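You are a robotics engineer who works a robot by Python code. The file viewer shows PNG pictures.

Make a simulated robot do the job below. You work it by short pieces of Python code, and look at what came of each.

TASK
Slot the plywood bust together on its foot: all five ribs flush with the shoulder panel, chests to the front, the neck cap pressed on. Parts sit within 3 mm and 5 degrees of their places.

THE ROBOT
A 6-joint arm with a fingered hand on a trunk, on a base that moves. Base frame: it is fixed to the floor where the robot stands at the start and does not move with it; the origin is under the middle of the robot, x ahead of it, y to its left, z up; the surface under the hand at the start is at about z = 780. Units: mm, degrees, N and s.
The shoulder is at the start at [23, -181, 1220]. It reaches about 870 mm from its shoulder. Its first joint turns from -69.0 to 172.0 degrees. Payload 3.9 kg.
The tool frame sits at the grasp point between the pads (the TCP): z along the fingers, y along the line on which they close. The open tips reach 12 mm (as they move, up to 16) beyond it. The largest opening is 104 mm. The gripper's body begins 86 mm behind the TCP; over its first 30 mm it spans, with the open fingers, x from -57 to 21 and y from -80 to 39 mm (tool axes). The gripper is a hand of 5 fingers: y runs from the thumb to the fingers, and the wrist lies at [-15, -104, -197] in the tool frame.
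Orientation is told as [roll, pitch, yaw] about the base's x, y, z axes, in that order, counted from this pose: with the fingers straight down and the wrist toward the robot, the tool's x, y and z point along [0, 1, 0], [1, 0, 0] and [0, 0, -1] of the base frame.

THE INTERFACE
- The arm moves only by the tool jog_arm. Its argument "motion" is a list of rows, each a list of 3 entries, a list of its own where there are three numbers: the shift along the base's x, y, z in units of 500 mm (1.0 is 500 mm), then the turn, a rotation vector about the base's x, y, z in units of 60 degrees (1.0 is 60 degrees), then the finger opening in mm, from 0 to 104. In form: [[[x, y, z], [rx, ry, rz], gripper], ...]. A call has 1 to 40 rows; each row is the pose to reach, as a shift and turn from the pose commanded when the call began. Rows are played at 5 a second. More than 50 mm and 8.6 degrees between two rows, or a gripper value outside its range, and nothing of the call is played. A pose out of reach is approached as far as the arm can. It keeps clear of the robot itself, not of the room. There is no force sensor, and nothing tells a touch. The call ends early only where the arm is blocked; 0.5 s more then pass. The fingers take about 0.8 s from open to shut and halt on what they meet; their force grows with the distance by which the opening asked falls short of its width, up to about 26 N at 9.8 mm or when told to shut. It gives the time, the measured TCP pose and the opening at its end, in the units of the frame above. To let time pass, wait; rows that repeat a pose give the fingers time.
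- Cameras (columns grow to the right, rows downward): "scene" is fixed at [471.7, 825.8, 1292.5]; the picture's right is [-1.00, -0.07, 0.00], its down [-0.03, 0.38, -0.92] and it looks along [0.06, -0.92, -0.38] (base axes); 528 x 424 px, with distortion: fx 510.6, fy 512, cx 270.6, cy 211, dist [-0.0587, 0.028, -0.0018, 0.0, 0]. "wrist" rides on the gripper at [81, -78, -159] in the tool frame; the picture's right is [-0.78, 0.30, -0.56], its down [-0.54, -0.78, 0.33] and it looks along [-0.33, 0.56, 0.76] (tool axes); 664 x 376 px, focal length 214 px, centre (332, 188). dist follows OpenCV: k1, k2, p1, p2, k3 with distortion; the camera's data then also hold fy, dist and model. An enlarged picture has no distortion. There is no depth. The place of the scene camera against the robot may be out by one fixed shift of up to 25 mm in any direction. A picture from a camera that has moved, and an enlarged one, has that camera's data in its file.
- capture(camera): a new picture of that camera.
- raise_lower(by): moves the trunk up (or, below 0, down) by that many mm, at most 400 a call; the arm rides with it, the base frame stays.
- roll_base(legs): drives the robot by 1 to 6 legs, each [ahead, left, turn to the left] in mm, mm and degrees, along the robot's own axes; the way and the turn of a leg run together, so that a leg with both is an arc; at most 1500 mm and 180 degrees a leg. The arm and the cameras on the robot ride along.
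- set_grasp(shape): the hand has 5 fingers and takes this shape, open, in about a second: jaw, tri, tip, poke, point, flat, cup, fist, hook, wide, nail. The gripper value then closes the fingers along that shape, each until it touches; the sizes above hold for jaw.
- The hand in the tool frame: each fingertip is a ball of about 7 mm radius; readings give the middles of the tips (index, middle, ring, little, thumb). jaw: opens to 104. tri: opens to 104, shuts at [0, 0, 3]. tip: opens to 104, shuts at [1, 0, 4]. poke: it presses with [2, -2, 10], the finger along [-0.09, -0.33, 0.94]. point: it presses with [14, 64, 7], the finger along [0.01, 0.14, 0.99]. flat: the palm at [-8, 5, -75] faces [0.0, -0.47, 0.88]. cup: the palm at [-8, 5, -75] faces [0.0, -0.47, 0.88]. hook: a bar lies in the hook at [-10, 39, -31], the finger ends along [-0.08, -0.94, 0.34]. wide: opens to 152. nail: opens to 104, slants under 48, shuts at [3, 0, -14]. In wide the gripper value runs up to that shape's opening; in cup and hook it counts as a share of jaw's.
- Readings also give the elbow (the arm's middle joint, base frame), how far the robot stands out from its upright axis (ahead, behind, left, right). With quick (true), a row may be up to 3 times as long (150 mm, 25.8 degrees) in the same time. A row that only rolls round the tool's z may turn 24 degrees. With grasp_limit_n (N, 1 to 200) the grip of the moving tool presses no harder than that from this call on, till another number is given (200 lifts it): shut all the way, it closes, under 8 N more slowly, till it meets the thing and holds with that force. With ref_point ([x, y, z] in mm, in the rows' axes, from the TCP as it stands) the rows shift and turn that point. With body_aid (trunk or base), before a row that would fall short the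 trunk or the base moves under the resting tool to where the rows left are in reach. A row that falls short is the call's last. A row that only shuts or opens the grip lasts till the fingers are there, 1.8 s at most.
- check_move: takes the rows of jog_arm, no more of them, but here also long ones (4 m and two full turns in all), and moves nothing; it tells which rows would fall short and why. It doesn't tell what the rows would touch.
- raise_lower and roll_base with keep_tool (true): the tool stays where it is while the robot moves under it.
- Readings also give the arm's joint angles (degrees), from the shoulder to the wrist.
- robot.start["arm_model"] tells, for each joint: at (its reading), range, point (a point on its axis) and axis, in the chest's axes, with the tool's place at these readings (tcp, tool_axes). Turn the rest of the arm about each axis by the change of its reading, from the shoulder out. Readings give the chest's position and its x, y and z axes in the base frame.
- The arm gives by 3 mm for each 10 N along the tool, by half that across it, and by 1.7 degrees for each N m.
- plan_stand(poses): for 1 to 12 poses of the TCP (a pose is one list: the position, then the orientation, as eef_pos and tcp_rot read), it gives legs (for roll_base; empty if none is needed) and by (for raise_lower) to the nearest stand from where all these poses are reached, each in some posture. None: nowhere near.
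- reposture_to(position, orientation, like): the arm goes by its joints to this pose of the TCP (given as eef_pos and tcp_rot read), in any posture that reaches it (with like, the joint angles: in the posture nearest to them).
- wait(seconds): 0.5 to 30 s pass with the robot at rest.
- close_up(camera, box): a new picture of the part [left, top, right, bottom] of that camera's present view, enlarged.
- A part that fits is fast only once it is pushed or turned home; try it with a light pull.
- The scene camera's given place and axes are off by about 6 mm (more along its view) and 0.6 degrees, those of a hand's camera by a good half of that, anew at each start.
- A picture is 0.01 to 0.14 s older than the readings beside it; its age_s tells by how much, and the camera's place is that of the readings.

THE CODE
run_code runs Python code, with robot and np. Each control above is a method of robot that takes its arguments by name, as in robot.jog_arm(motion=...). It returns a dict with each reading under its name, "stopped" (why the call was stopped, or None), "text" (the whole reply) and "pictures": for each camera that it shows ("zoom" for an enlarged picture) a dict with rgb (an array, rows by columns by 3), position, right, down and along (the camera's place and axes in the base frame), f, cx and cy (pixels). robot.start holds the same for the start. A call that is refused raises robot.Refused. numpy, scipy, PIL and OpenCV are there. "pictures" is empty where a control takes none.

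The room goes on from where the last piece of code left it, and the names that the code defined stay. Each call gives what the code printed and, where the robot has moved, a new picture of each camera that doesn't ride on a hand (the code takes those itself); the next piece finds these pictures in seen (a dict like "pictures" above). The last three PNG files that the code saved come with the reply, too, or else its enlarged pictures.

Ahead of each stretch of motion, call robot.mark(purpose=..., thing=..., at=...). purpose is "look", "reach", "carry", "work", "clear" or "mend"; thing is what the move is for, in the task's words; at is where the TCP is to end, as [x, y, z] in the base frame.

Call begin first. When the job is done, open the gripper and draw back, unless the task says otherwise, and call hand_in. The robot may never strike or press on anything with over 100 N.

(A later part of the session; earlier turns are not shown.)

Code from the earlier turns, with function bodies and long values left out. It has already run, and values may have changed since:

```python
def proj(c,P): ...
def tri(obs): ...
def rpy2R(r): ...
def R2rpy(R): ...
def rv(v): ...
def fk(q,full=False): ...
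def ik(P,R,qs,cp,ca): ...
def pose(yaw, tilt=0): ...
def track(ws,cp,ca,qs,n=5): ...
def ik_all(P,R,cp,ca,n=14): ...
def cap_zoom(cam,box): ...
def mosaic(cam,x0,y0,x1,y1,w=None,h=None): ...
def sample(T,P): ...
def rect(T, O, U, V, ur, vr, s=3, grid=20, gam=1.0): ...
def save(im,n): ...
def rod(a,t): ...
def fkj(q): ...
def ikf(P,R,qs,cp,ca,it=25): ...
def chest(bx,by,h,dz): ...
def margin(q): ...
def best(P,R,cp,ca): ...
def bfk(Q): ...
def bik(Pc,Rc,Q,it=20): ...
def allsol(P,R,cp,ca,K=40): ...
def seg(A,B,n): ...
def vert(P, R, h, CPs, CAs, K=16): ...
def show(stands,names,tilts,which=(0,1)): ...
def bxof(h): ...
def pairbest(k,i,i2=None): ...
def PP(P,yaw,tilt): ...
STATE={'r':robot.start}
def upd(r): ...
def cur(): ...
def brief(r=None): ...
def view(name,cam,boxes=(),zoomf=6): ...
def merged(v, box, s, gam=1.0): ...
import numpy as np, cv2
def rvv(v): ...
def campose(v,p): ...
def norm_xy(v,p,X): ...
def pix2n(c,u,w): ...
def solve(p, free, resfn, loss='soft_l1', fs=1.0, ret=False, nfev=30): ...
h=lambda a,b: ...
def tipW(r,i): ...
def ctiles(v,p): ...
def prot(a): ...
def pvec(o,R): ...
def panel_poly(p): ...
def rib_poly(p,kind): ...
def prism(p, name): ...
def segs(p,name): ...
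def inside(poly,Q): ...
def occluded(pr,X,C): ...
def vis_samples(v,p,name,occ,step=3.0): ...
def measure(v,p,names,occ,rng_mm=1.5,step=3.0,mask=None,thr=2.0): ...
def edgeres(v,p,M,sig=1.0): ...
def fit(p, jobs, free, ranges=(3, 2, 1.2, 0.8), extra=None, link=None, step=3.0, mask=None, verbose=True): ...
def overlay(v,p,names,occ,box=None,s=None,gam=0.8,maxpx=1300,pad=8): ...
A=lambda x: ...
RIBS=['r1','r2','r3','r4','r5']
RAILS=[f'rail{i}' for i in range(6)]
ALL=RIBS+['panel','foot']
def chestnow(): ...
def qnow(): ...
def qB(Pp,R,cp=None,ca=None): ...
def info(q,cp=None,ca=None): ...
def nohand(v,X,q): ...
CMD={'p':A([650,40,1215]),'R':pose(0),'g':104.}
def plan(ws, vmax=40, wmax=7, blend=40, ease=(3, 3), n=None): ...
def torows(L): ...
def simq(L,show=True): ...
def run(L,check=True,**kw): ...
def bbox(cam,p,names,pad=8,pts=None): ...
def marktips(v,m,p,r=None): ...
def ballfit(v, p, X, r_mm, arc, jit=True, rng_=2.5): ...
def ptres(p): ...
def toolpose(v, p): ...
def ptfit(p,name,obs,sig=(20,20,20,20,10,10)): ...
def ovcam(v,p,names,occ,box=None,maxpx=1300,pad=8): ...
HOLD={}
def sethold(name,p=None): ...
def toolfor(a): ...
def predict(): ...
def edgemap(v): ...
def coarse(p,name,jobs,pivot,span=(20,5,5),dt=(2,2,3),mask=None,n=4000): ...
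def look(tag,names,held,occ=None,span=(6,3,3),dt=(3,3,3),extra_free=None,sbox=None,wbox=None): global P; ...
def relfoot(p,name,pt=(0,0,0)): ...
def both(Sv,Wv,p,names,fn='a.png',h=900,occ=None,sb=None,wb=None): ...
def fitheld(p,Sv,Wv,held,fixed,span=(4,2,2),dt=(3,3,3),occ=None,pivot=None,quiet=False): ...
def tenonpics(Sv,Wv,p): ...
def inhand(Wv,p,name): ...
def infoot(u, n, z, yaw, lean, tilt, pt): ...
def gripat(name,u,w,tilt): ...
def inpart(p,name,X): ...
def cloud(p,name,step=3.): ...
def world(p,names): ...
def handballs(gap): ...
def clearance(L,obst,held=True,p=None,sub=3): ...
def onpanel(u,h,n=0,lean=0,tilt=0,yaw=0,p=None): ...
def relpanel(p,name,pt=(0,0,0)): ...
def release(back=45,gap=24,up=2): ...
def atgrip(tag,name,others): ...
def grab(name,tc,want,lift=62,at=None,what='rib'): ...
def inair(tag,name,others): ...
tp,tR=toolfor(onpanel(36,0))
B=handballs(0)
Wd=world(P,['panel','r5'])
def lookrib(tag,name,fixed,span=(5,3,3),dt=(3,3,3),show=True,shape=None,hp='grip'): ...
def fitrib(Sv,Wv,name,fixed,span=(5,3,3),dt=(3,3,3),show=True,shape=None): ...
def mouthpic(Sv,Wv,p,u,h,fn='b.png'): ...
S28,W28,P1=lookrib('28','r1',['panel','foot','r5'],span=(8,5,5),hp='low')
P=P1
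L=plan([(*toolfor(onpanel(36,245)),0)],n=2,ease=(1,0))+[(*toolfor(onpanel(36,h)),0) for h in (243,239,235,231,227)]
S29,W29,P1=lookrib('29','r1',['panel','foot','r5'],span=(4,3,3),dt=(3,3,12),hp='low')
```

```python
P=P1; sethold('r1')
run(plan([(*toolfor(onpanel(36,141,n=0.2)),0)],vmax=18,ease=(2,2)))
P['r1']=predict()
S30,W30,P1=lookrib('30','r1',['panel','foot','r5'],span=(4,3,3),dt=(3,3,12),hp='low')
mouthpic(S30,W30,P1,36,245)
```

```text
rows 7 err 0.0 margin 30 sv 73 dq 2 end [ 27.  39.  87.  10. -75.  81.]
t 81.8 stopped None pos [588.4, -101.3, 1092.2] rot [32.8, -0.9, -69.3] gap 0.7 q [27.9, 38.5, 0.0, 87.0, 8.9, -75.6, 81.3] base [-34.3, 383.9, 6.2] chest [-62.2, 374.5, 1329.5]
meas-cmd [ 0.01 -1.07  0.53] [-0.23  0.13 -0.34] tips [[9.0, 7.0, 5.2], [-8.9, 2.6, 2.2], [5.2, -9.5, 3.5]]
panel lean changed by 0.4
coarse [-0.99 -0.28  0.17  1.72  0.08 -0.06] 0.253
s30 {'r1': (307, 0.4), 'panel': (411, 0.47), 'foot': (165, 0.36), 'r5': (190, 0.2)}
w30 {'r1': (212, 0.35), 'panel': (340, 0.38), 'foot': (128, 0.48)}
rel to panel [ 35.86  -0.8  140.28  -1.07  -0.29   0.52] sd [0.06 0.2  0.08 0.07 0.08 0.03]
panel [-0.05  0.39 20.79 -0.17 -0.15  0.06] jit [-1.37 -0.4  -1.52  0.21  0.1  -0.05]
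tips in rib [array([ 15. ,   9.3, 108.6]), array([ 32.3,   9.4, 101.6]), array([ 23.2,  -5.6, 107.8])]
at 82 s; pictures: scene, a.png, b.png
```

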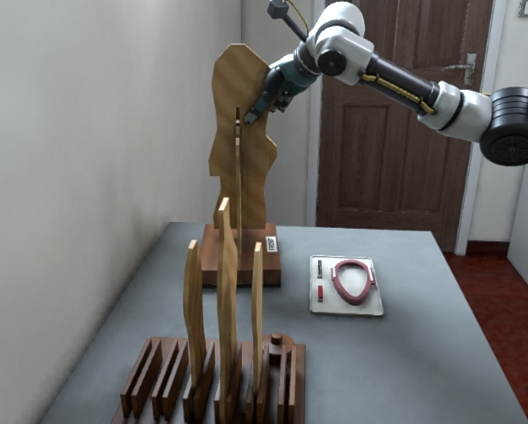

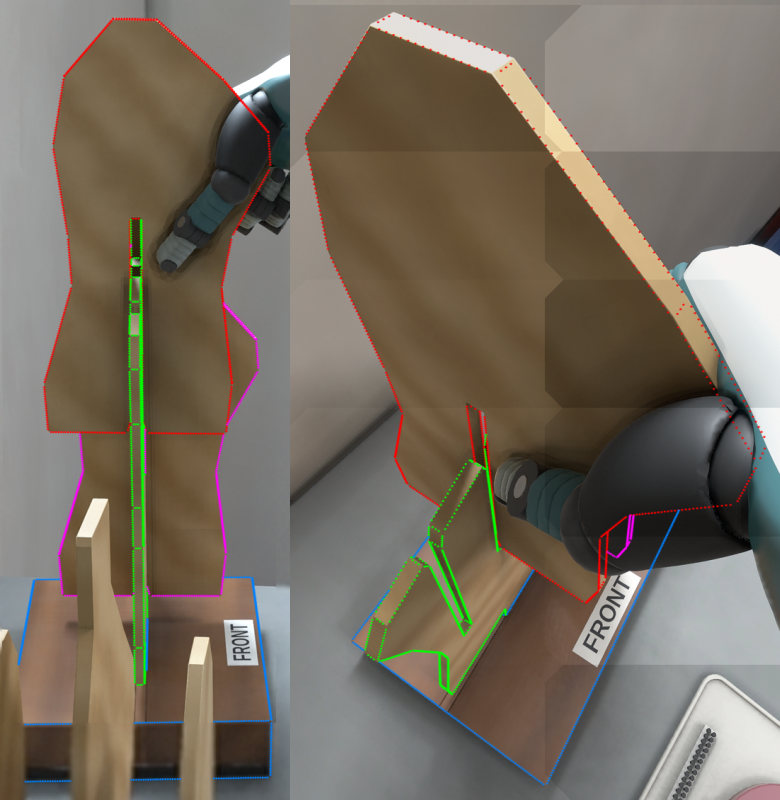

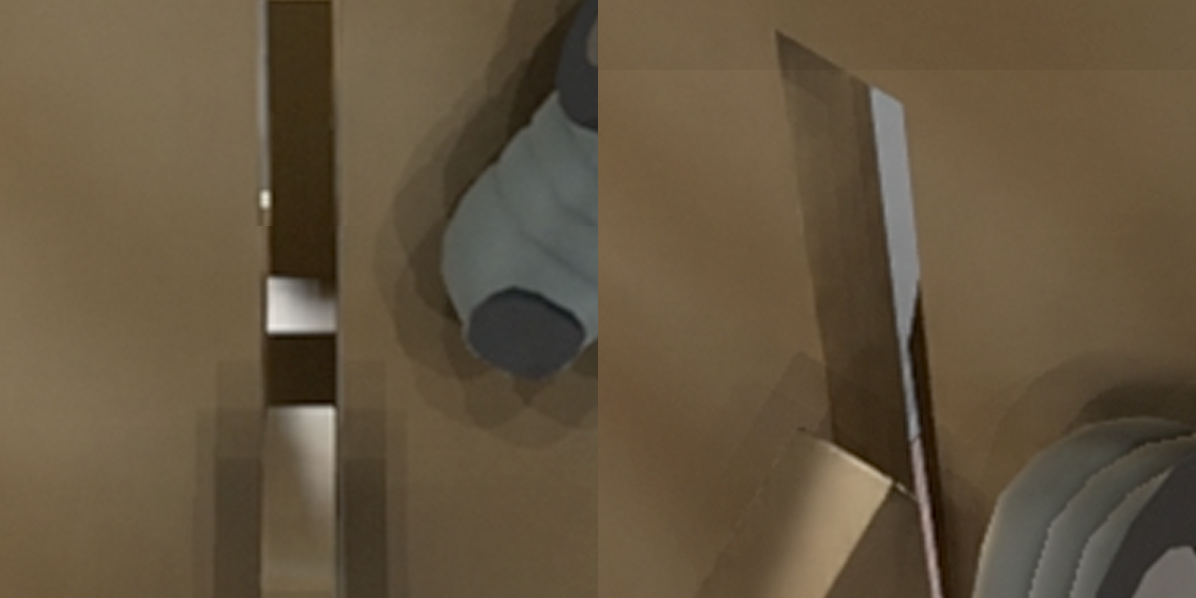

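```python
P=P1; sethold('r1')
def quickh(name,tag):
    # height of the held rib from the scene picture alone
    Sv=view('s'+tag,'scene',[bbox('scene',P,[name],12)],zoomf=4); p=dict(P); p[name]=predict(); occ=ALL+RAILS
    p=coarse(p,name,[(Sv,occ)],cur()[0],span=(.3,.3,3),dt=(3,.3,14),n=2500)
    p,sd=fit(p,[(Sv,[name],occ)],{name:[2,.2,3,.3,.3,2]},ranges=(2,1),verbose=False)
    a=relpanel(p,name); e=relpanel(dict(P,**{name:predict()}),name); print('seen',a,'expected',e); return a[2]-e[2]
for hh,tag in ((119,'31'),(97,'32')):
    run(plan([(*toolfor(onpanel(36,hh,n=0,yaw=-0.4)),0)],vmax=8,ease=(1,1)))
    P['r1']=predict()
    d=quickh('r1',tag)
    if abs(d)>2.5: print('BLOCKED?'); break
```

```text
rows 4 err 0.0 margin 41 sv 84 dq 1 end [ 26.  38.  85.   9. -72.  81.]
t 83.1 stopped None pos [588.5, -99.6, 1071.9] rot [32.6, -0.8, -68.3] gap 0.7 q [26.0, 38.0, 0.0, 86.0, 9.0, -72.7, 81.2] base [-34.3, 383.9, 6.2] chest [-62.3, 374.6, 1329.5]
meas-cmd [-0.18  0.19  1.25] [ 0.14 -0.13 -0.01] tips [[9.0, 7.0, 5.2], [-8.9, 2.6, 2.2], [5.2, -9.5, 3.5]]
coarse [-0.19  0.07  0.38 -0.51  0.27  0.3 ] 0.199
seen [ 36.09  -0.25 119.53  -0.48   0.09   0.34] expected [ 36.    0.  119.   -0.4  -0.    0. ]
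rows 4 err 0.0 margin 44 sv 87 dq 1 end [ 25.  37.  83.   8. -69.  81.]
t 84.3 stopped None pos [590.7, -97.7, 1050.4] rot [32.6, -0.8, -68.3] gap 0.7 q [24.7, 36.9, 0.0, 84.2, 7.8, -69.7, 81.7] base [-34.3, 383.9, 6.2] chest [-62.3, 374.4, 1329.4]
meas-cmd [1.94 2.06 1.75] [ 0.14 -0.13 -0.01] tips [[8.7, 8.5, 5.0], [-8.9, 2.6, 2.2], [7.1, -10.4, 3.0]]
coarse [ 0.24 -0.27  0.32  0.55  0.02  1.32] 0.201
seen [36.57 -1.15 98.53 -0.13 -0.27  0.33] expected [36.  -0.  97.  -0.4 -0.   0. ]
at 84 s; pictures: scene, 774_zoom.png, 778_zoom.png, 779_zoom.png
```

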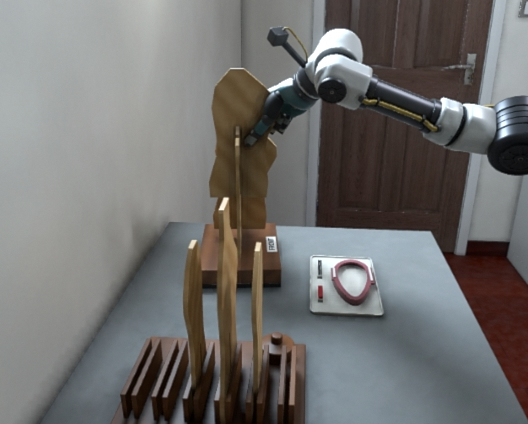

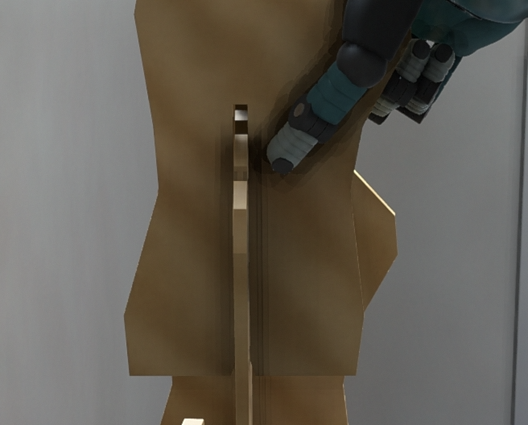

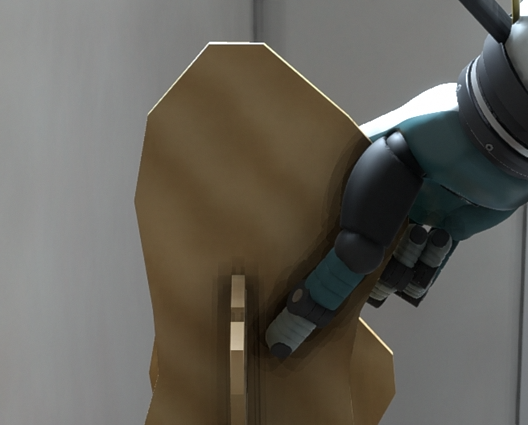

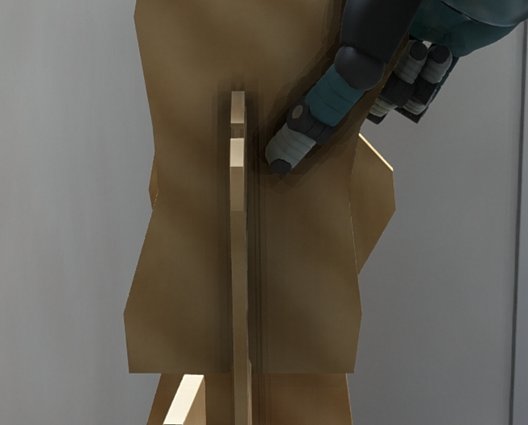

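```python
L=plan([(*toolfor(onpanel(36,50,n=0.6,yaw=-0.4)),0)],vmax=14,ease=(1,1)); run(L)
lag=cur()[0][2]-CMD['p'][2]
if lag<4:
    L=plan([(*toolfor(onpanel(36,-3,n=0.6,yaw=-0.4)),0)],vmax=14,ease=(1,3)); clearance(L,['panel','r5','foot'],held=False); run(L)
    P['r1']=onpanel(36,0)
else: P['r1']=predict()
S33,W33,P1=lookrib('33','r1',['panel','foot','r5'],span=(4,2,2),dt=(3,3,8),hp='low')
```

```text
rows 5 err 0.0 margin 47 sv 92 dq 2 end [ 22.  35.  79.   5. -62.  83.]
t 85.7 stopped None pos [587.8, -99.5, 1001.7] rot [32.6, -0.8, -68.3] gap 0.7 q [22.0, 34.7, 0.0, 79.5, 5.4, -62.6, 82.9] base [-34.3, 383.9, 6.2] chest [-62.3, 374.6, 1329.4]
meas-cmd [-0.54  0.27  0.05] [ 0.14 -0.13 -0.01] tips [[9.6, 6.9, 5.1], [-8.9, 2.6, 2.2], [7.1, -10.4, 3.0]]
{('hand', 'panel'): (4.4, 5), ('hand', 'r5'): (10.8, 3)}
rows 6 err 0.0 margin 54 sv 88 dq 2 end [ 21.  31.  71.   2. -54.  83.]
t 87.1 stopped None pos [588.0, -99.0, 949.2] rot [32.6, -1.1, -68.3] gap 1.2 q [20.9, 31.5, 0.0, 72.4, 1.7, -54.5, 83.9] base [-34.3, 383.9, 6.2] chest [-63.4, 376.0, 1330.6]
meas-cmd [-0.54  0.7   0.55] [-0.13 -0.24 -0.01] tips [[9.6, 6.9, 5.1], [-10.7, 2.7, 1.5], [7.1, -10.4, 3.0]]
panel lean changed by -0.4
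coarse [-0.1  -0.25  0.49 -1.   -0.42 -1.17] 0.464
s33 {'r1': (309, 0.3), 'panel': (441, 0.45), 'foot': (143, 0.36), 'r5': (142, 0.4)}
w33 {'r1': (122, 0.42), 'panel': (431, 0.31), 'foot': (101, 0.38), 'r5': (66, 0.64)}
rel to panel [37.33 -0.06 -0.74 -0.34 -0.46  0.16] sd [0.06 0.08 0.07 0.07 0.07 0.03]
panel [ 0.11  0.79 20.7  -0.17 -0.52  0.12] jit [-0.79 -1.66 -0.84  0.09  0.13 -0.05]
tips in rib [array([ 13.8,   9.6, 107.9]), array([ 33.4,  10.7, 100.2]), array([ 21.5,  -6.3, 108. ])]
at 87 s; pictures: scene, a.png
```

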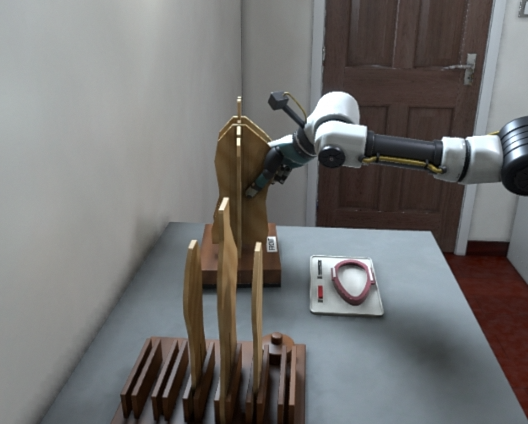

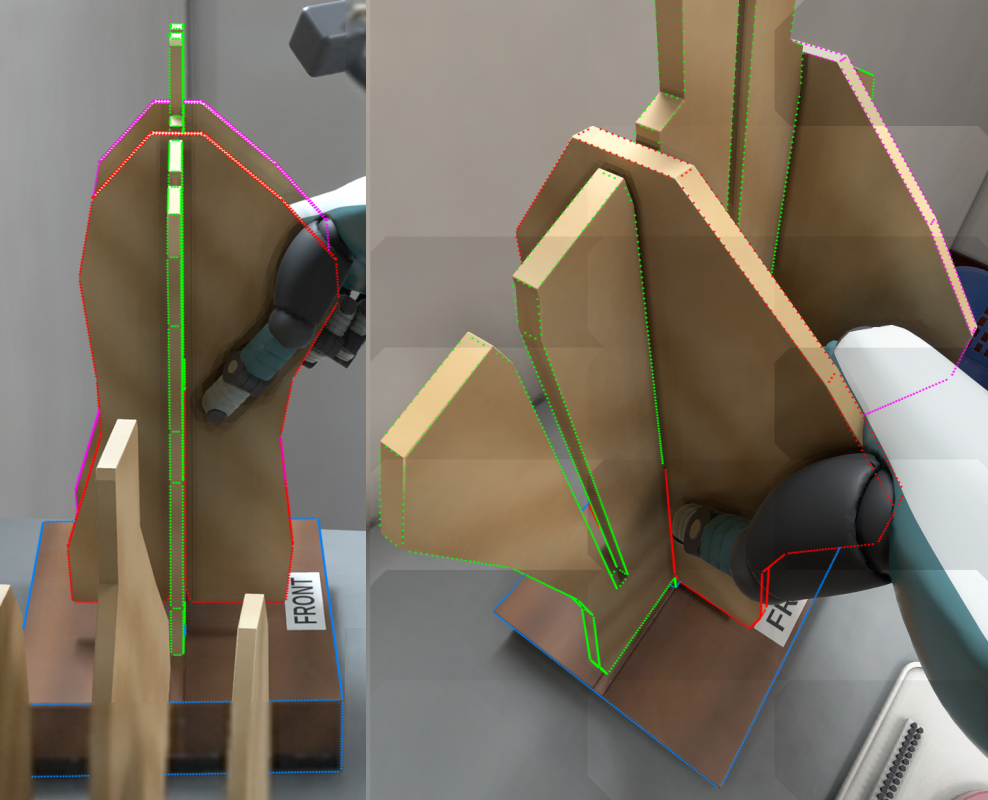

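```python
P=P1
nf=prot(P['panel'])[:,1]; p0=CMD['p']+[0,0,2]; Rg=CMD['R'].copy()
robot.mark(purpose='clear',thing='inner rib',at=[float(x) for x in p0+nf*80+[0,0,20]])
L=[(p0,Rg,10),(p0+nf*2,Rg,24),(p0+nf*5,Rg,25)]+[(p0+nf*d+[0,0,z],Rg,25) for d,z in ((12,0),(26,2),(46,6),(70,14),(88,30))]
clearance(L,['panel','r5','r1'],held=False)
g,Rgr=gripat('r3',23,233,35); print(g)
C_=dict(CMD); CMD.update(p=L[-1][0],R=L[-1][1],g=25)
L2=plan([([500,-20,1070],pose(-45,35),26),([560,150,1120],pose(-5,35),26),(g-Rgr[:,2]*60,Rgr,26),(g,Rgr,26)],vmax=42,wmax=8,blend=30,ease=(0,3))
CMD.update(C_); clearance(L+L2,['panel','r2','r3','r4'],held=False); simq(L+L2)
```

```text
{('hand', 'panel'): (2.7, 0), ('hand', 'r5'): (8.0, 4), ('hand', 'r1'): (-14.1, 2)}
[ 579.58  250.14 1023.48]
{('hand', 'panel'): (2.7, 0), ('hand', 'r2'): (12.4, 20), ('hand', 'r3'): (8.8, 20), ('hand', 'r4'): (12.1, 20)}
rows 21 err 0.0 margin 31 sv 20 dq 17 end [ 29.  12.  92.  36. -78.  23.]
at 87 s; pictures: none, as the robot has not moved
```

```python
CMD.update(p=L[-1][0],R=L[-1][1],g=25)
L2=plan([([520,0,1075],pose(-50,35),26),([570,160,1115],pose(-12,35),26),(g-Rgr[:,2]*55,Rgr,26),(g,Rgr,26)],vmax=42,wmax=8,blend=30,ease=(0,3))
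CMD.update(C_); o=simq(L+L2); print(o[:,2].round(0),o[:,3].round(0)); clearance(L+L2,['panel','r2','r3','r4'],held=False)
CMD.update(p=L[-1][0],R=L[-1][1],g=25); clearance(L2,['r1','r5'],held=False); CMD.update(C_)
run(L)
S34=view('s34','scene',[bbox('scene',P,['r1','panel'],6)]); W34=view('w34','wrist',[bbox('wrist',P,['r1','r5','panel'],6)]); W34['hp']='grip'
def survey(Sv,Wv,on,show=True):
    occ=ALL+RAILS; p=dict(P); jobs=[(Sv,['panel','foot']+on,occ)]; fr={'panel':[.2,.2,.3,.3,.6,.3]}
    if Wv is not None:
        jn='j_'+Wv['name']; p[jn]=np.zeros(6); JB=(A([2,2,2,.2,.2,.2]),np.zeros(6))
        p,_=fit(p,[(Wv,['panel','foot'],occ)],{jn:JB},ranges=(5,4,3,2,1),mask=nohand,verbose=False); jobs.append((Wv,['panel','foot']+on,occ)); fr[jn]=JB
    for n in on: fr[n]=[.7,.7,1,3,.6,.6]
    p,sd=fit(p,jobs,fr,ranges=(4,3,2,1,.7),mask=nohand)
    print('panel',relfoot(p,'panel'))
    for n in on: print(n,relpanel(p,n),'sd yaw',round(sd[n][3],2))
    if show and Wv is not None: both(Sv,Wv,p,['panel']+on,h=800)
    return p
P1=survey(S34,W34,['r1','r5'])
```

```text
rows 21 err 0.0 margin 32 sv 54 dq 10 end [ 29.  12.  92.  36. -78.  23.]
[ 88.  88.  89.  89.  90.  91.  87.  73.  64.  58.  54.  56.  64.  70.  77.  84.  92.  99. 100.  99.  99.] [ 2.  1.  1.  2.  4.  5.  6.  6.  6.  5.  4.  8. 10. 10.  9.  9.  9.  8.  3.  2.  1.]
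{('hand', 'panel'): (2.7, 0), ('hand', 'r2'): (12.4, 20), ('hand', 'r3'): (8.8, 20), ('hand', 'r4'): (12.1, 20)}
{('hand', 'r1'): (5.3, 0)}
rows 8 err 0.0 margin 48 sv 73 dq 6 end [ -2.  48.  96.  11. -59. 100.]
t 89.9 stopped None pos [498.9, -110.5, 980.2] rot [32.7, -0.9, -68.3] gap 26.5 q [-2.8, 49.0, 0.0, 97.4, 11.0, -59.5, 100.9] base [-34.3, 383.9, 6.2] chest [-64.9, 375.2, 1329.6]
meas-cmd [-2.27 -0.3   0.47] [ 0.09 -0.26 -0.01] tips [[9.3, 19.9, 3.6], [-8.6, 18.8, 4.5], [0.1, -19.5, 3.1]]
s34 {'panel': (440, 0.45), 'foot': (120, 0.23), 'r1': (343, 0.36), 'r5': (165, 0.38)}
w34 {'panel': (610, 0.31), 'foot': (57, 0.38), 'r1': (232, 0.35), 'r5': (141, 0.37)}
panel [ 0.24  0.93 20.72 -0.17 -0.73  0.17]
r1 [36.6  -0.73 -0.43  0.16 -0.03  0.44] sd yaw 0.07
r5 [-35.95  -0.8   -0.84  -1.32  -0.02   0.2 ] sd yaw 0.11
at 90 s; pictures: scene, a.png
```

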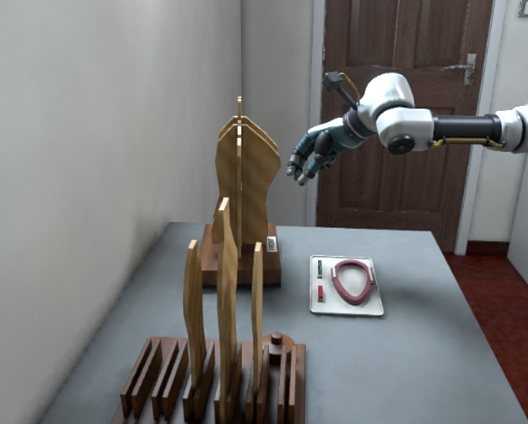

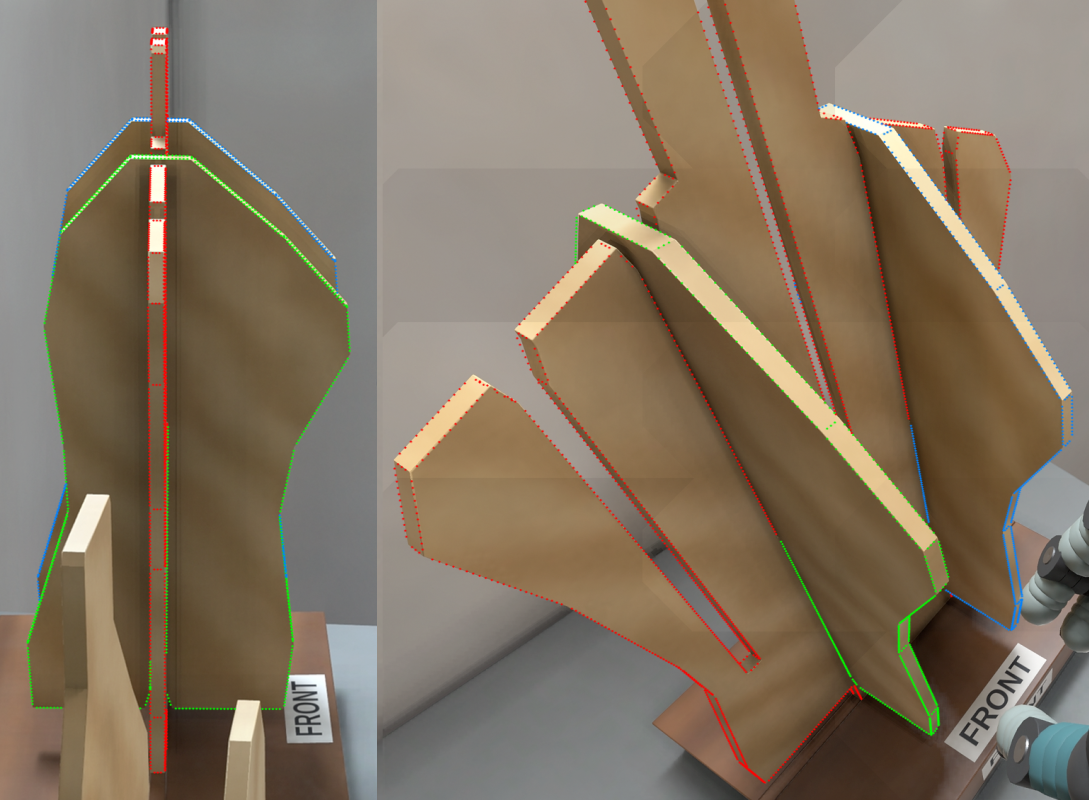

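```python
P=P1
L2=plan([([505,-10,1070],pose(-52,35),26),([570,160,1115],pose(-12,35),26),(g-Rgr[:,2]*55,Rgr,26),(g,Rgr,26)],vmax=42,wmax=8,blend=30,ease=(2,3))
clearance(L2,['panel','r1','r2','r3','r4'],held=False)
robot.mark(purpose='reach',thing='centre rib',at=[float(x) for x in g])
run(L2)
W35,P1,tc=atgrip('35','r3',['r2','r4'])
```

```text
{('hand', 'r1'): (8.2, 1), ('hand', 'r2'): (12.4, 13), ('hand', 'r3'): (8.8, 13), ('hand', 'r4'): (12.1, 13)}
rows 14 err 0.0 margin 30 sv 44 dq 12 end [ 30.  12.  92.  36. -78.  22.]
t 93.3 stopped None pos [579.2, 251.1, 1022.3] rot [35.0, 0.2, 0.5] gap 26.5 q [29.3, 12.0, 0.0, 93.0, 35.8, -78.6, 22.9] base [-34.3, 383.9, 6.2] chest [-62.4, 377.8, 1330.5]
meas-cmd [-0.38  0.96 -1.18] [-0.   0.2 -0. ] tips [[9.3, 19.9, 3.6], [-8.6, 18.8, 4.5], [0.1, -19.5, 3.1]]
w35 {'r3': (139, 0.45), 'r2': (213, 0.31), 'r4': (3, 0.23)}
jit [ 0.05 -0.27  0.11  0.02  0.04  0.01]
tcp in rib [ 22.21  -0.46 231.87] [array([ 12.51,  19.45, 234.1 ]), array([ 26.72,  18.29, 223.17]), array([ 20.37, -19.97, 229.49])]
at 93 s; pictures: scene, a.png
```

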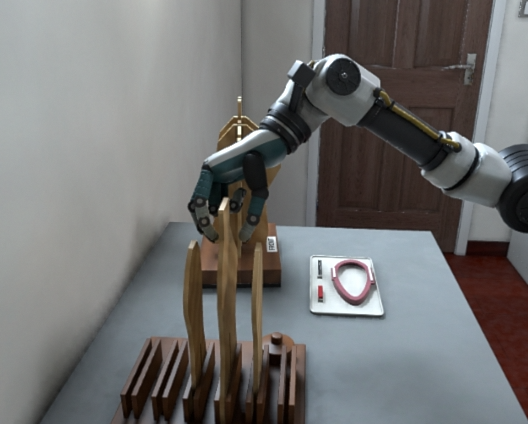

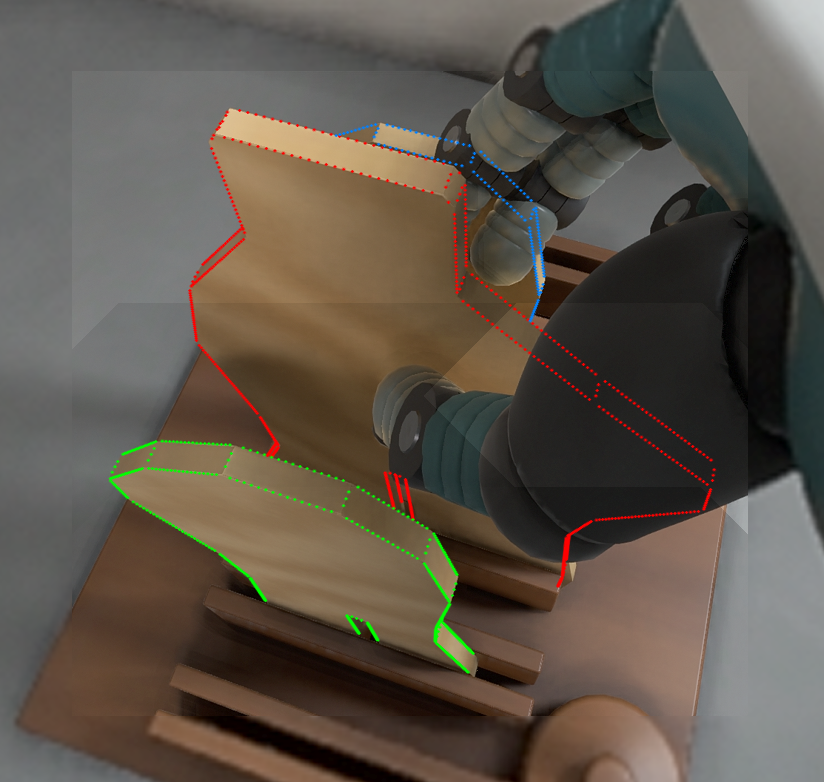

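```python
grab('r3',tc,(22.7,2.2,232.5),at=[596,-130,1076],what='centre rib')
S36,W36,P1=inair('36','r3',['r2'])
```

```text
shift [ 2.66 -0.47  0.63]
t 95.2 stopped None pos [581.9, 250.5, 1024.1] rot [35.0, 0.3, 0.5] gap 0.0 q [30.0, 12.1, 0.0, 92.2, 36.0, -78.5, 22.7] base [-34.3, 383.9, 6.2] chest [-62.6, 377.7, 1330.5]
meas-cmd [-0.34  0.83 -0.01] [-0.   0.3 -0. ] tips [[9.0, 7.9, 4.1], [-8.5, 8.0, 3.8], [0.7, -9.6, 3.9]]
rows 6 err 0.0 margin 29 sv 99 dq 2 end [ 34.  13.  96.  37. -86.  27.]
t 96.8 stopped None pos [583.9, 250.5, 1085.2] rot [35.0, 0.3, 0.5] gap 0.0 q [34.8, 12.9, 0.0, 96.4, 36.2, -86.3, 27.2] base [-34.3, 383.9, 6.2] chest [-62.1, 377.8, 1330.5]
meas-cmd [ 1.66  0.83 -0.91] [-0.   0.3 -0. ] tips [[9.1, 6.6, 4.1], [-8.8, 5.9, 4.0], [-0.2, -8.9, 3.2]]
coarse [ 0.67 -2.26 -0.19  2.27 -0.59 -2.09] 0.376
s36 {'r3': (400, 0.25)}
w36 {'r3': (254, 0.57), 'r2': (200, 0.47)}
[579.69 274.38 852.61 -89.5    0.08   0.31] -> [572.85 271.63 851.75 -88.74  -2.1   -0.18] [0.04 0.15 0.12 0.03 0.01 0.06]
tips in rib [array([ 11.88,   9.16, 235.14]), array([ 26.61,   8.54, 224.97]), array([ 19.8 ,  -6.32, 230.13])]
at 97 s; pictures: scene, a.png
```

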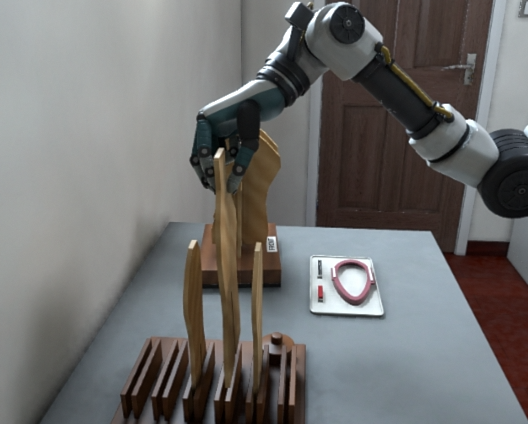

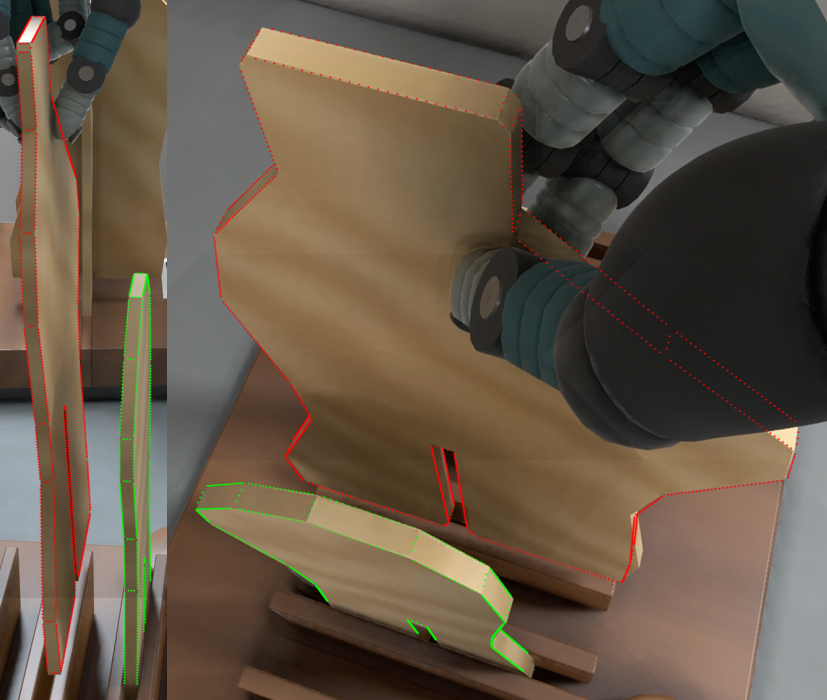

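```python
P=P1; sethold('r3')
ws=[[580,225,960,-89.5,0,0],[583,120,1085,-100,0,0],[605,-30,1150,-150,0,0.5],onpanel(3,304,tilt=.8,n=-2),onpanel(-1,291,n=-3,tilt=.8)]
L=plan([(*toolfor(a),0) for a in ws],vmax=36,wmax=7,blend=40,ease=(3,4)); clearance(L,['panel','r5','r1','r4','r2'])
run(L)
P['r3']=predict()
P['shc']=P['shc'].copy(); P['shc'][:3]=[(60,0),(63,31),(55,90)]
S37,W37,P1=lookrib('37','r3',['panel','foot','r1'],shape='shc'); print(P1['shc'].round(1).tolist())
mouthpic(S37,W37,P1,0,283)
```

```text
{('part', 'r4'): (29.6, 6), ('part', 'r2'): (26.9, 0), ('part', 'panel'): (11.2, 21)}
rows 22 err 0.0 margin 9 sv 69 dq 7 end [ 70.  33.  73. -10. -98.  70.]
t 101.6 stopped None pos [588.4, -133.1, 1368.9] rot [37.1, -2.1, -84.1] gap 0.8 q [70.8, 31.9, 0.0, 73.3, -10.9, -98.3, 69.9] base [-34.3, 383.9, 6.2] chest [-62.6, 373.8, 1330.0]
meas-cmd [ 1.04 -0.96  1.93] [ 0.06 -0.29 -0.12] tips [[9.1, 6.6, 4.1], [-7.5, 7.4, 4.8], [-1.0, -8.3, 2.7]]
coarse [0.56 0.37 0.12 0.19 0.54 0.93] 0.535
s37 {'r3': (236, 0.13), 'panel': (446, 0.52), 'foot': (139, 0.35), 'r1': (358, 0.37)}
w37 {'r3': (244, 0.19), 'panel': (350, 0.23), 'foot': (155, 0.4), 'r1': (254, 0.21)}
rel to panel [ -2.02  -3.99 291.73   0.5    0.52   1.09] sd [0.09 0.36 0.1  0.11 0.08 0.07]
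panel [ 0.34  0.91 20.75 -0.19 -0.75  0.17] jit [-2.24 -0.11 -0.42  0.18 -0.02 -0.05]
tips in rib [array([ 14.1,   8.5, 237.2]), array([ 27.3,   9.2, 227.1]), array([ 22.8,  -6.5, 232.2])]
[[59.9, 0.0], [63.7, 30.5], [55.8, 89.9], [61.9, 120.0], [86.0, 160.1], [84.2, 179.6], [52.5, 210.4], [22.4, 244.1], [22.4, 276.7], [20.6, 280.0], [-20.4, 280.0], [-21.7, 276.2], [-21.7, 244.0], [-43.9, 208.0], [-51.9, 169.9], [-43.6, 118.7], [-42.0, 89.4], [-61.9, 30.0], [-59.9, 0.0]]
at 102 s; pictures: scene, a.png, b.png
```

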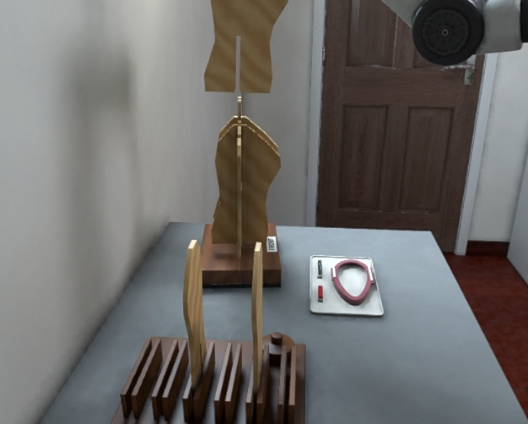

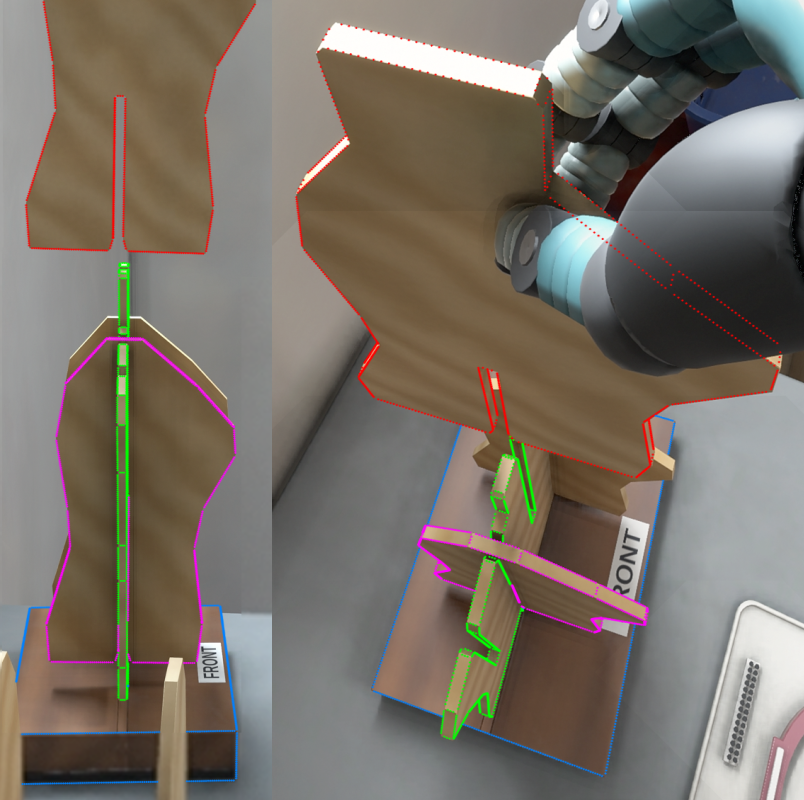

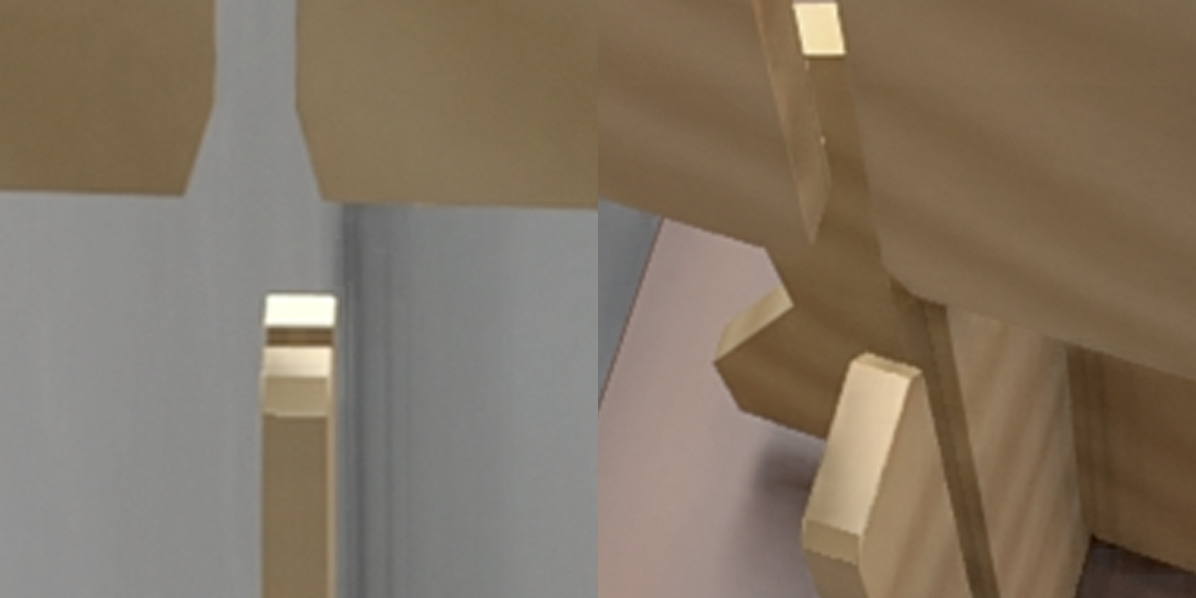

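```python
P=P1; sethold('r3')
run(plan([(*toolfor(onpanel(0,284)),0)],n=3,ease=(1,1)))
P['r3']=predict()
S38,W38,P1=lookrib('38','r3',['panel','foot','r1'],span=(3,2,2),show=False)
mouthpic(S38,W38,P1,0,281)
```

```text
rows 3 err 0.0 margin 17 sv 78 dq 1 end [ 70.  32.  72. -11. -98.  70.]
t 103.3 stopped None pos [588.0, -131.1, 1359.5] rot [35.8, -1.5, -84.5] gap 0.8 q [70.5, 31.8, 0.0, 72.8, -11.2, -99.0, 70.1] base [-34.3, 383.9, 6.2] chest [-62.5, 374.0, 1330.0]
meas-cmd [ 0.11  0.84 -0.22] [ 0.14 -0.08 -0.07] tips [[9.1, 6.6, 4.1], [-7.5, 7.1, 3.6], [0.0, -9.1, 3.5]]
coarse [-0.32 -0.42  0.1  -0.32  0.69 -0.48] 0.355
s38 {'r3': (242, 0.21), 'panel': (446, 0.55), 'foot': (139, 0.34), 'r1': (359, 0.38)}
w38 {'r3': (248, 0.17), 'panel': (337, 0.24), 'foot': (148, 0.38), 'r1': (243, 0.19)}
rel to panel [  2.38  -0.14 283.55  -0.32  -0.35   0.11] sd [0.06 0.31 0.09 0.08 0.06 0.02]
panel [ 0.42  0.91 20.77 -0.19 -0.74  0.14] jit [-1.84  0.77 -0.07  0.13 -0.03 -0.05]
tips in rib [array([ 14. ,   6.8, 235.9]), array([ 27.9,   7.3, 226.9]), array([ 21.6,  -8.9, 230.7])]
at 103 s; pictures: scene, b.png
```

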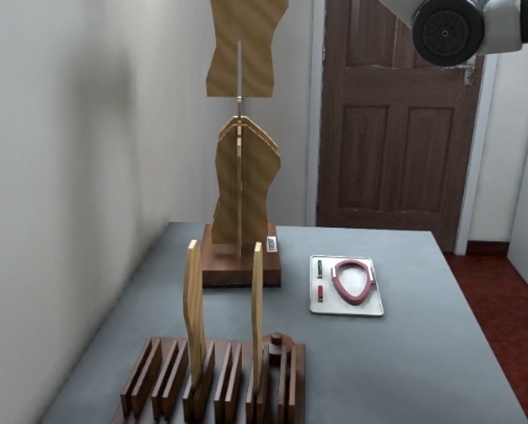

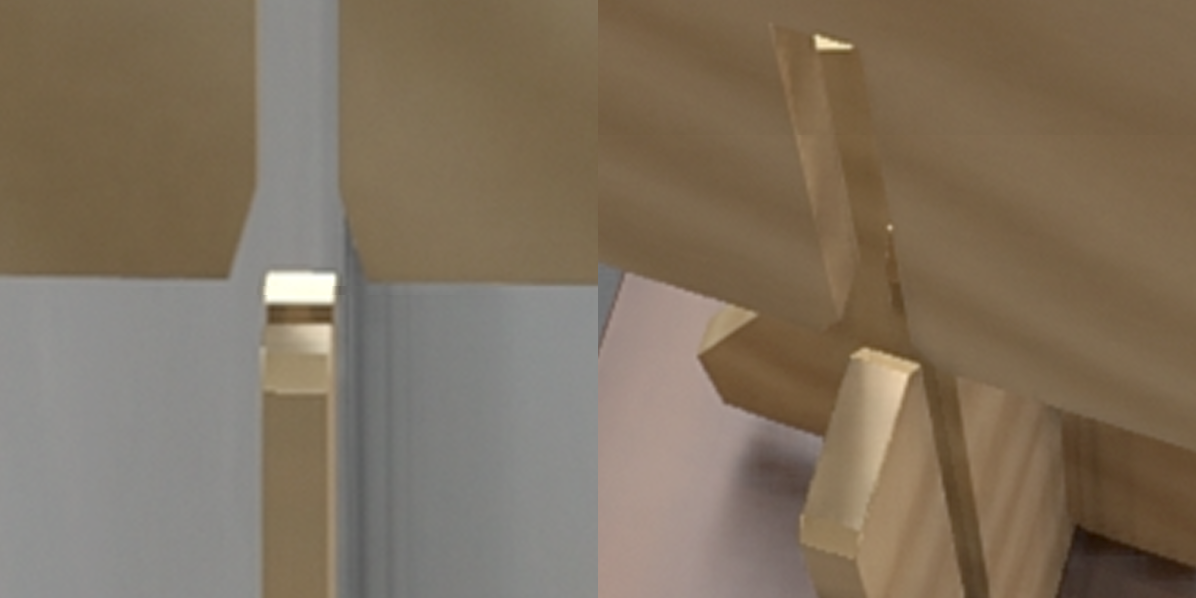

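```python
P=P1; sethold('r3')
robot.mark(purpose='work',thing='centre rib into the panel',at=[594,-130,1076])
RP=prot(P['panel'])
def shift(du,dn,dh): return (CMD['p']+prot(P['panel'])@[du,dn,dh],CMD['R'].copy(),0)
run(plan([shift(-1.5,0,-16)],n=4,ease=(1,1)))
P['r3']=predict(); d=quickh('r3','39')
if abs(d)<2.5:
    run(plan([shift(-0.3,0,-76)],vmax=18,ease=(2,2))); P['r3']=predict()
S40,W40,P1=lookrib('40','r3',['panel','foot','r1'],span=(3,2,2),dt=(3,3,10))
print('slot end',relpanel(P1,'r3',(0,0,100)))
```

```text
rows 4 err 0.0 margin 17 sv 78 dq 1 end [ 67.  33.  74.  -9. -98.  72.]
t 104.3 stopped None pos [588.2, -133.7, 1345.0] rot [35.8, -1.5, -84.5] gap 1.0 q [67.5, 32.5, 0.0, 74.5, -9.8, -98.5, 71.5] base [-34.3, 383.9, 6.2] chest [-62.5, 373.9, 1330.0]
meas-cmd [-0.1  -0.29  1.28] [ 0.14 -0.08 -0.07] tips [[9.1, 6.6, 4.1], [-7.5, 7.1, 3.6], [0.0, -9.1, 3.5]]
coarse [ 0.29  0.35 -1.31 -0.02  0.01  0.49] 0.288
seen [ -0.41   5.25 267.6   -0.08  -0.01  -1.18] expected [  0.88  -0.14 267.55  -0.32  -0.35   0.11]
rows 7 err 0.0 margin 17 sv 78 dq 3 end [ 54.  36.  81.  -4. -94.  79.]
t 106.2 stopped None pos [588.2, -133.7, 1267.3] rot [35.8, -1.5, -84.5] gap 1.0 q [53.5, 35.6, 0.0, 81.6, -4.2, -94.8, 79.1] base [-34.3, 383.9, 6.2] chest [-62.7, 373.9, 1330.0]
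meas-cmd [-1.22 -0.08 -0.43] [ 0.14 -0.08 -0.07] tips [[9.1, 6.6, 4.1], [-7.5, 7.1, 3.6], [0.0, -9.1, 3.5]]
coarse [-1.21  0.12 -1.43 -0.82  0.3   0.13] 0.23
s40 {'r3': (259, 0.28), 'panel': (440, 0.54), 'foot': (138, 0.31), 'r1': (356, 0.35)}
w40 {'r3': (239, 0.3), 'panel': (334, 0.24), 'foot': (133, 0.39), 'r1': (267, 0.17)}
rel to panel [ -0.06   6.42 190.73  -1.52  -0.21  -1.34] sd [0.05 0.21 0.08 0.08 0.06 0.02]
panel [ 0.49  0.87 20.78 -0.2  -0.76  0.08] jit [-2.55 -0.19  0.03  0.21  0.01  0.02]
tips in rib [array([ 15.4,   7.8, 236.2]), array([ 29.1,   8.6, 226.8]), array([ 23.2,  -7.7, 230.9])]
slot end [ -0.49   4.09 290.7   -1.52  -0.21  -1.34]
at 106 s; pictures: scene, a.png
```

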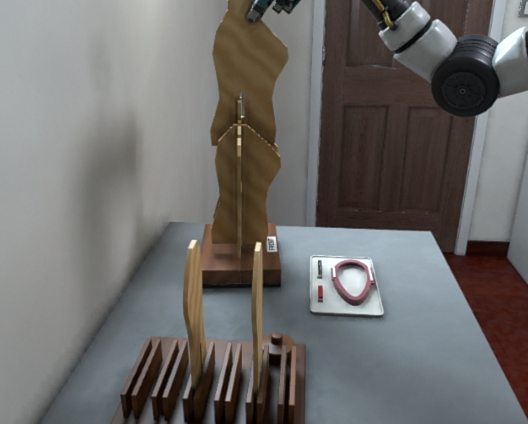

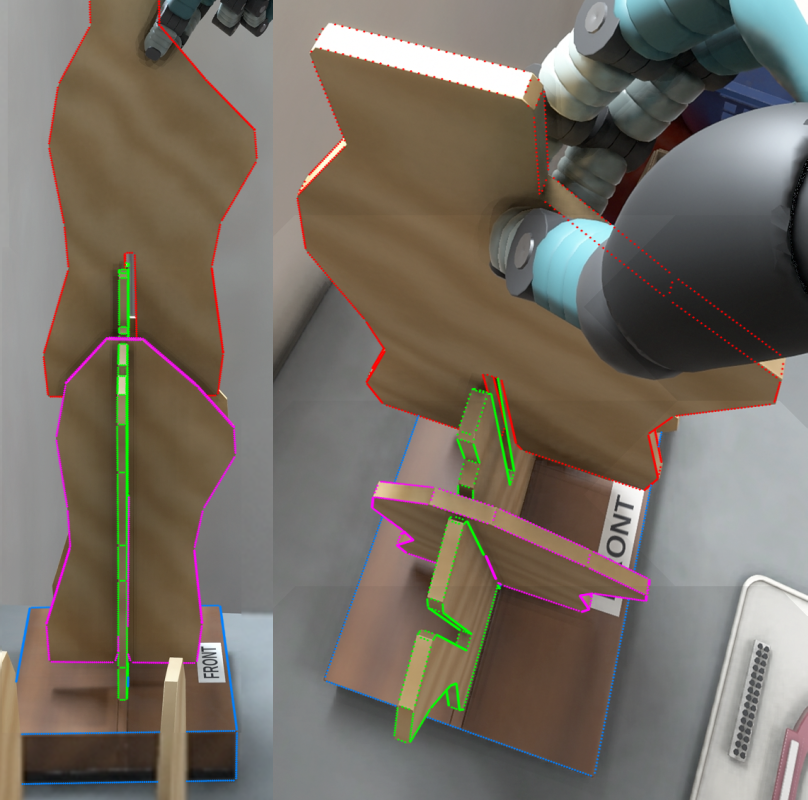

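```python
P=P1; sethold('r3')
L=[(*toolfor(onpanel(0,h,n=n,tilt=tl,yaw=yw)),0) for h,n,tl,yw in ((187,4,-.8,-1.1),(181,1.5,-.3,-.7),(174,0,0,-.3),(167,0,0,-.3))]
run(L); P['r3']=predict(); d=quickh('r3','41')
if abs(d)<2.5:
    run(plan([shift(0,0,-59)],vmax=16,ease=(1,2))); P['r3']=predict()
S42,W42,P1=lookrib('42','r3',['panel','foot','r1'],span=(3,2,3),dt=(3,3,10))
```

```text
rows 4 err 0.0 margin 22 sv 77 dq 2 end [ 48.  37.  83.  -1. -91.  82.]
t 107.7 stopped None pos [589.5, -131.8, 1242.4] rot [36.9, -1.7, -83.3] gap 0.0 q [48.2, 37.1, 0.0, 84.0, -1.4, -91.6, 81.9] base [-34.3, 383.9, 6.2] chest [-62.9, 373.9, 1330.0]
meas-cmd [-1.16  1.03 -1.19] [ 0.15  0.17 -0.05] tips [[9.1, 6.6, 4.1], [-8.4, 6.0, 3.1], [1.0, -9.1, 3.8]]
coarse [-0.13  0.09 -0.57  0.37  0.1  -1.19] 0.132
seen [ -0.38   2.15 165.51  -0.51  -0.05  -0.65] expected [ -0.   -0.  167.   -0.3   0.    0. ]
rows 6 err 0.0 margin 25 sv 77 dq 2 end [ 40.  38.  84.  -0. -85.  87.]
t 109.3 stopped None pos [591.8, -132.4, 1183.4] rot [36.9, -1.7, -83.3] gap 0.3 q [39.6, 37.7, 0.0, 85.0, -0.4, -85.9, 87.1] base [-34.3, 383.9, 6.2] chest [-62.9, 373.8, 1330.0]
meas-cmd [ 0.29  0.3  -1.2 ] [ 0.15  0.17 -0.05] tips [[8.9, 8.2, 4.6], [-8.2, 7.3, 3.0], [1.0, -9.1, 3.8]]
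coarse [-2.7  -0.02 -0.78  0.7   1.1   0.65] 0.113
s42 {'r3': (234, 0.34), 'panel': (402, 0.47), 'foot': (144, 0.24), 'r1': (346, 0.36)}
w42 {'r3': (230, 0.28), 'panel': (370, 0.2), 'foot': (123, 0.34), 'r1': (297, 0.2)}
rel to panel [ -0.28   2.24 107.66  -2.82   0.02  -0.83] sd [0.07 0.15 0.08 0.07 0.06 0.02]
panel [ 0.57  0.82 20.79 -0.2  -0.8   0.05] jit [-1.95  0.23 -1.08  0.15 -0.09 -0.07]
tips in rib [array([ 13.6,   9.2, 234.2]), array([ 28.2,   9.2, 225.2]), array([ 21.2,  -7.6, 229.6])]
at 109 s; pictures: scene, a.png
```

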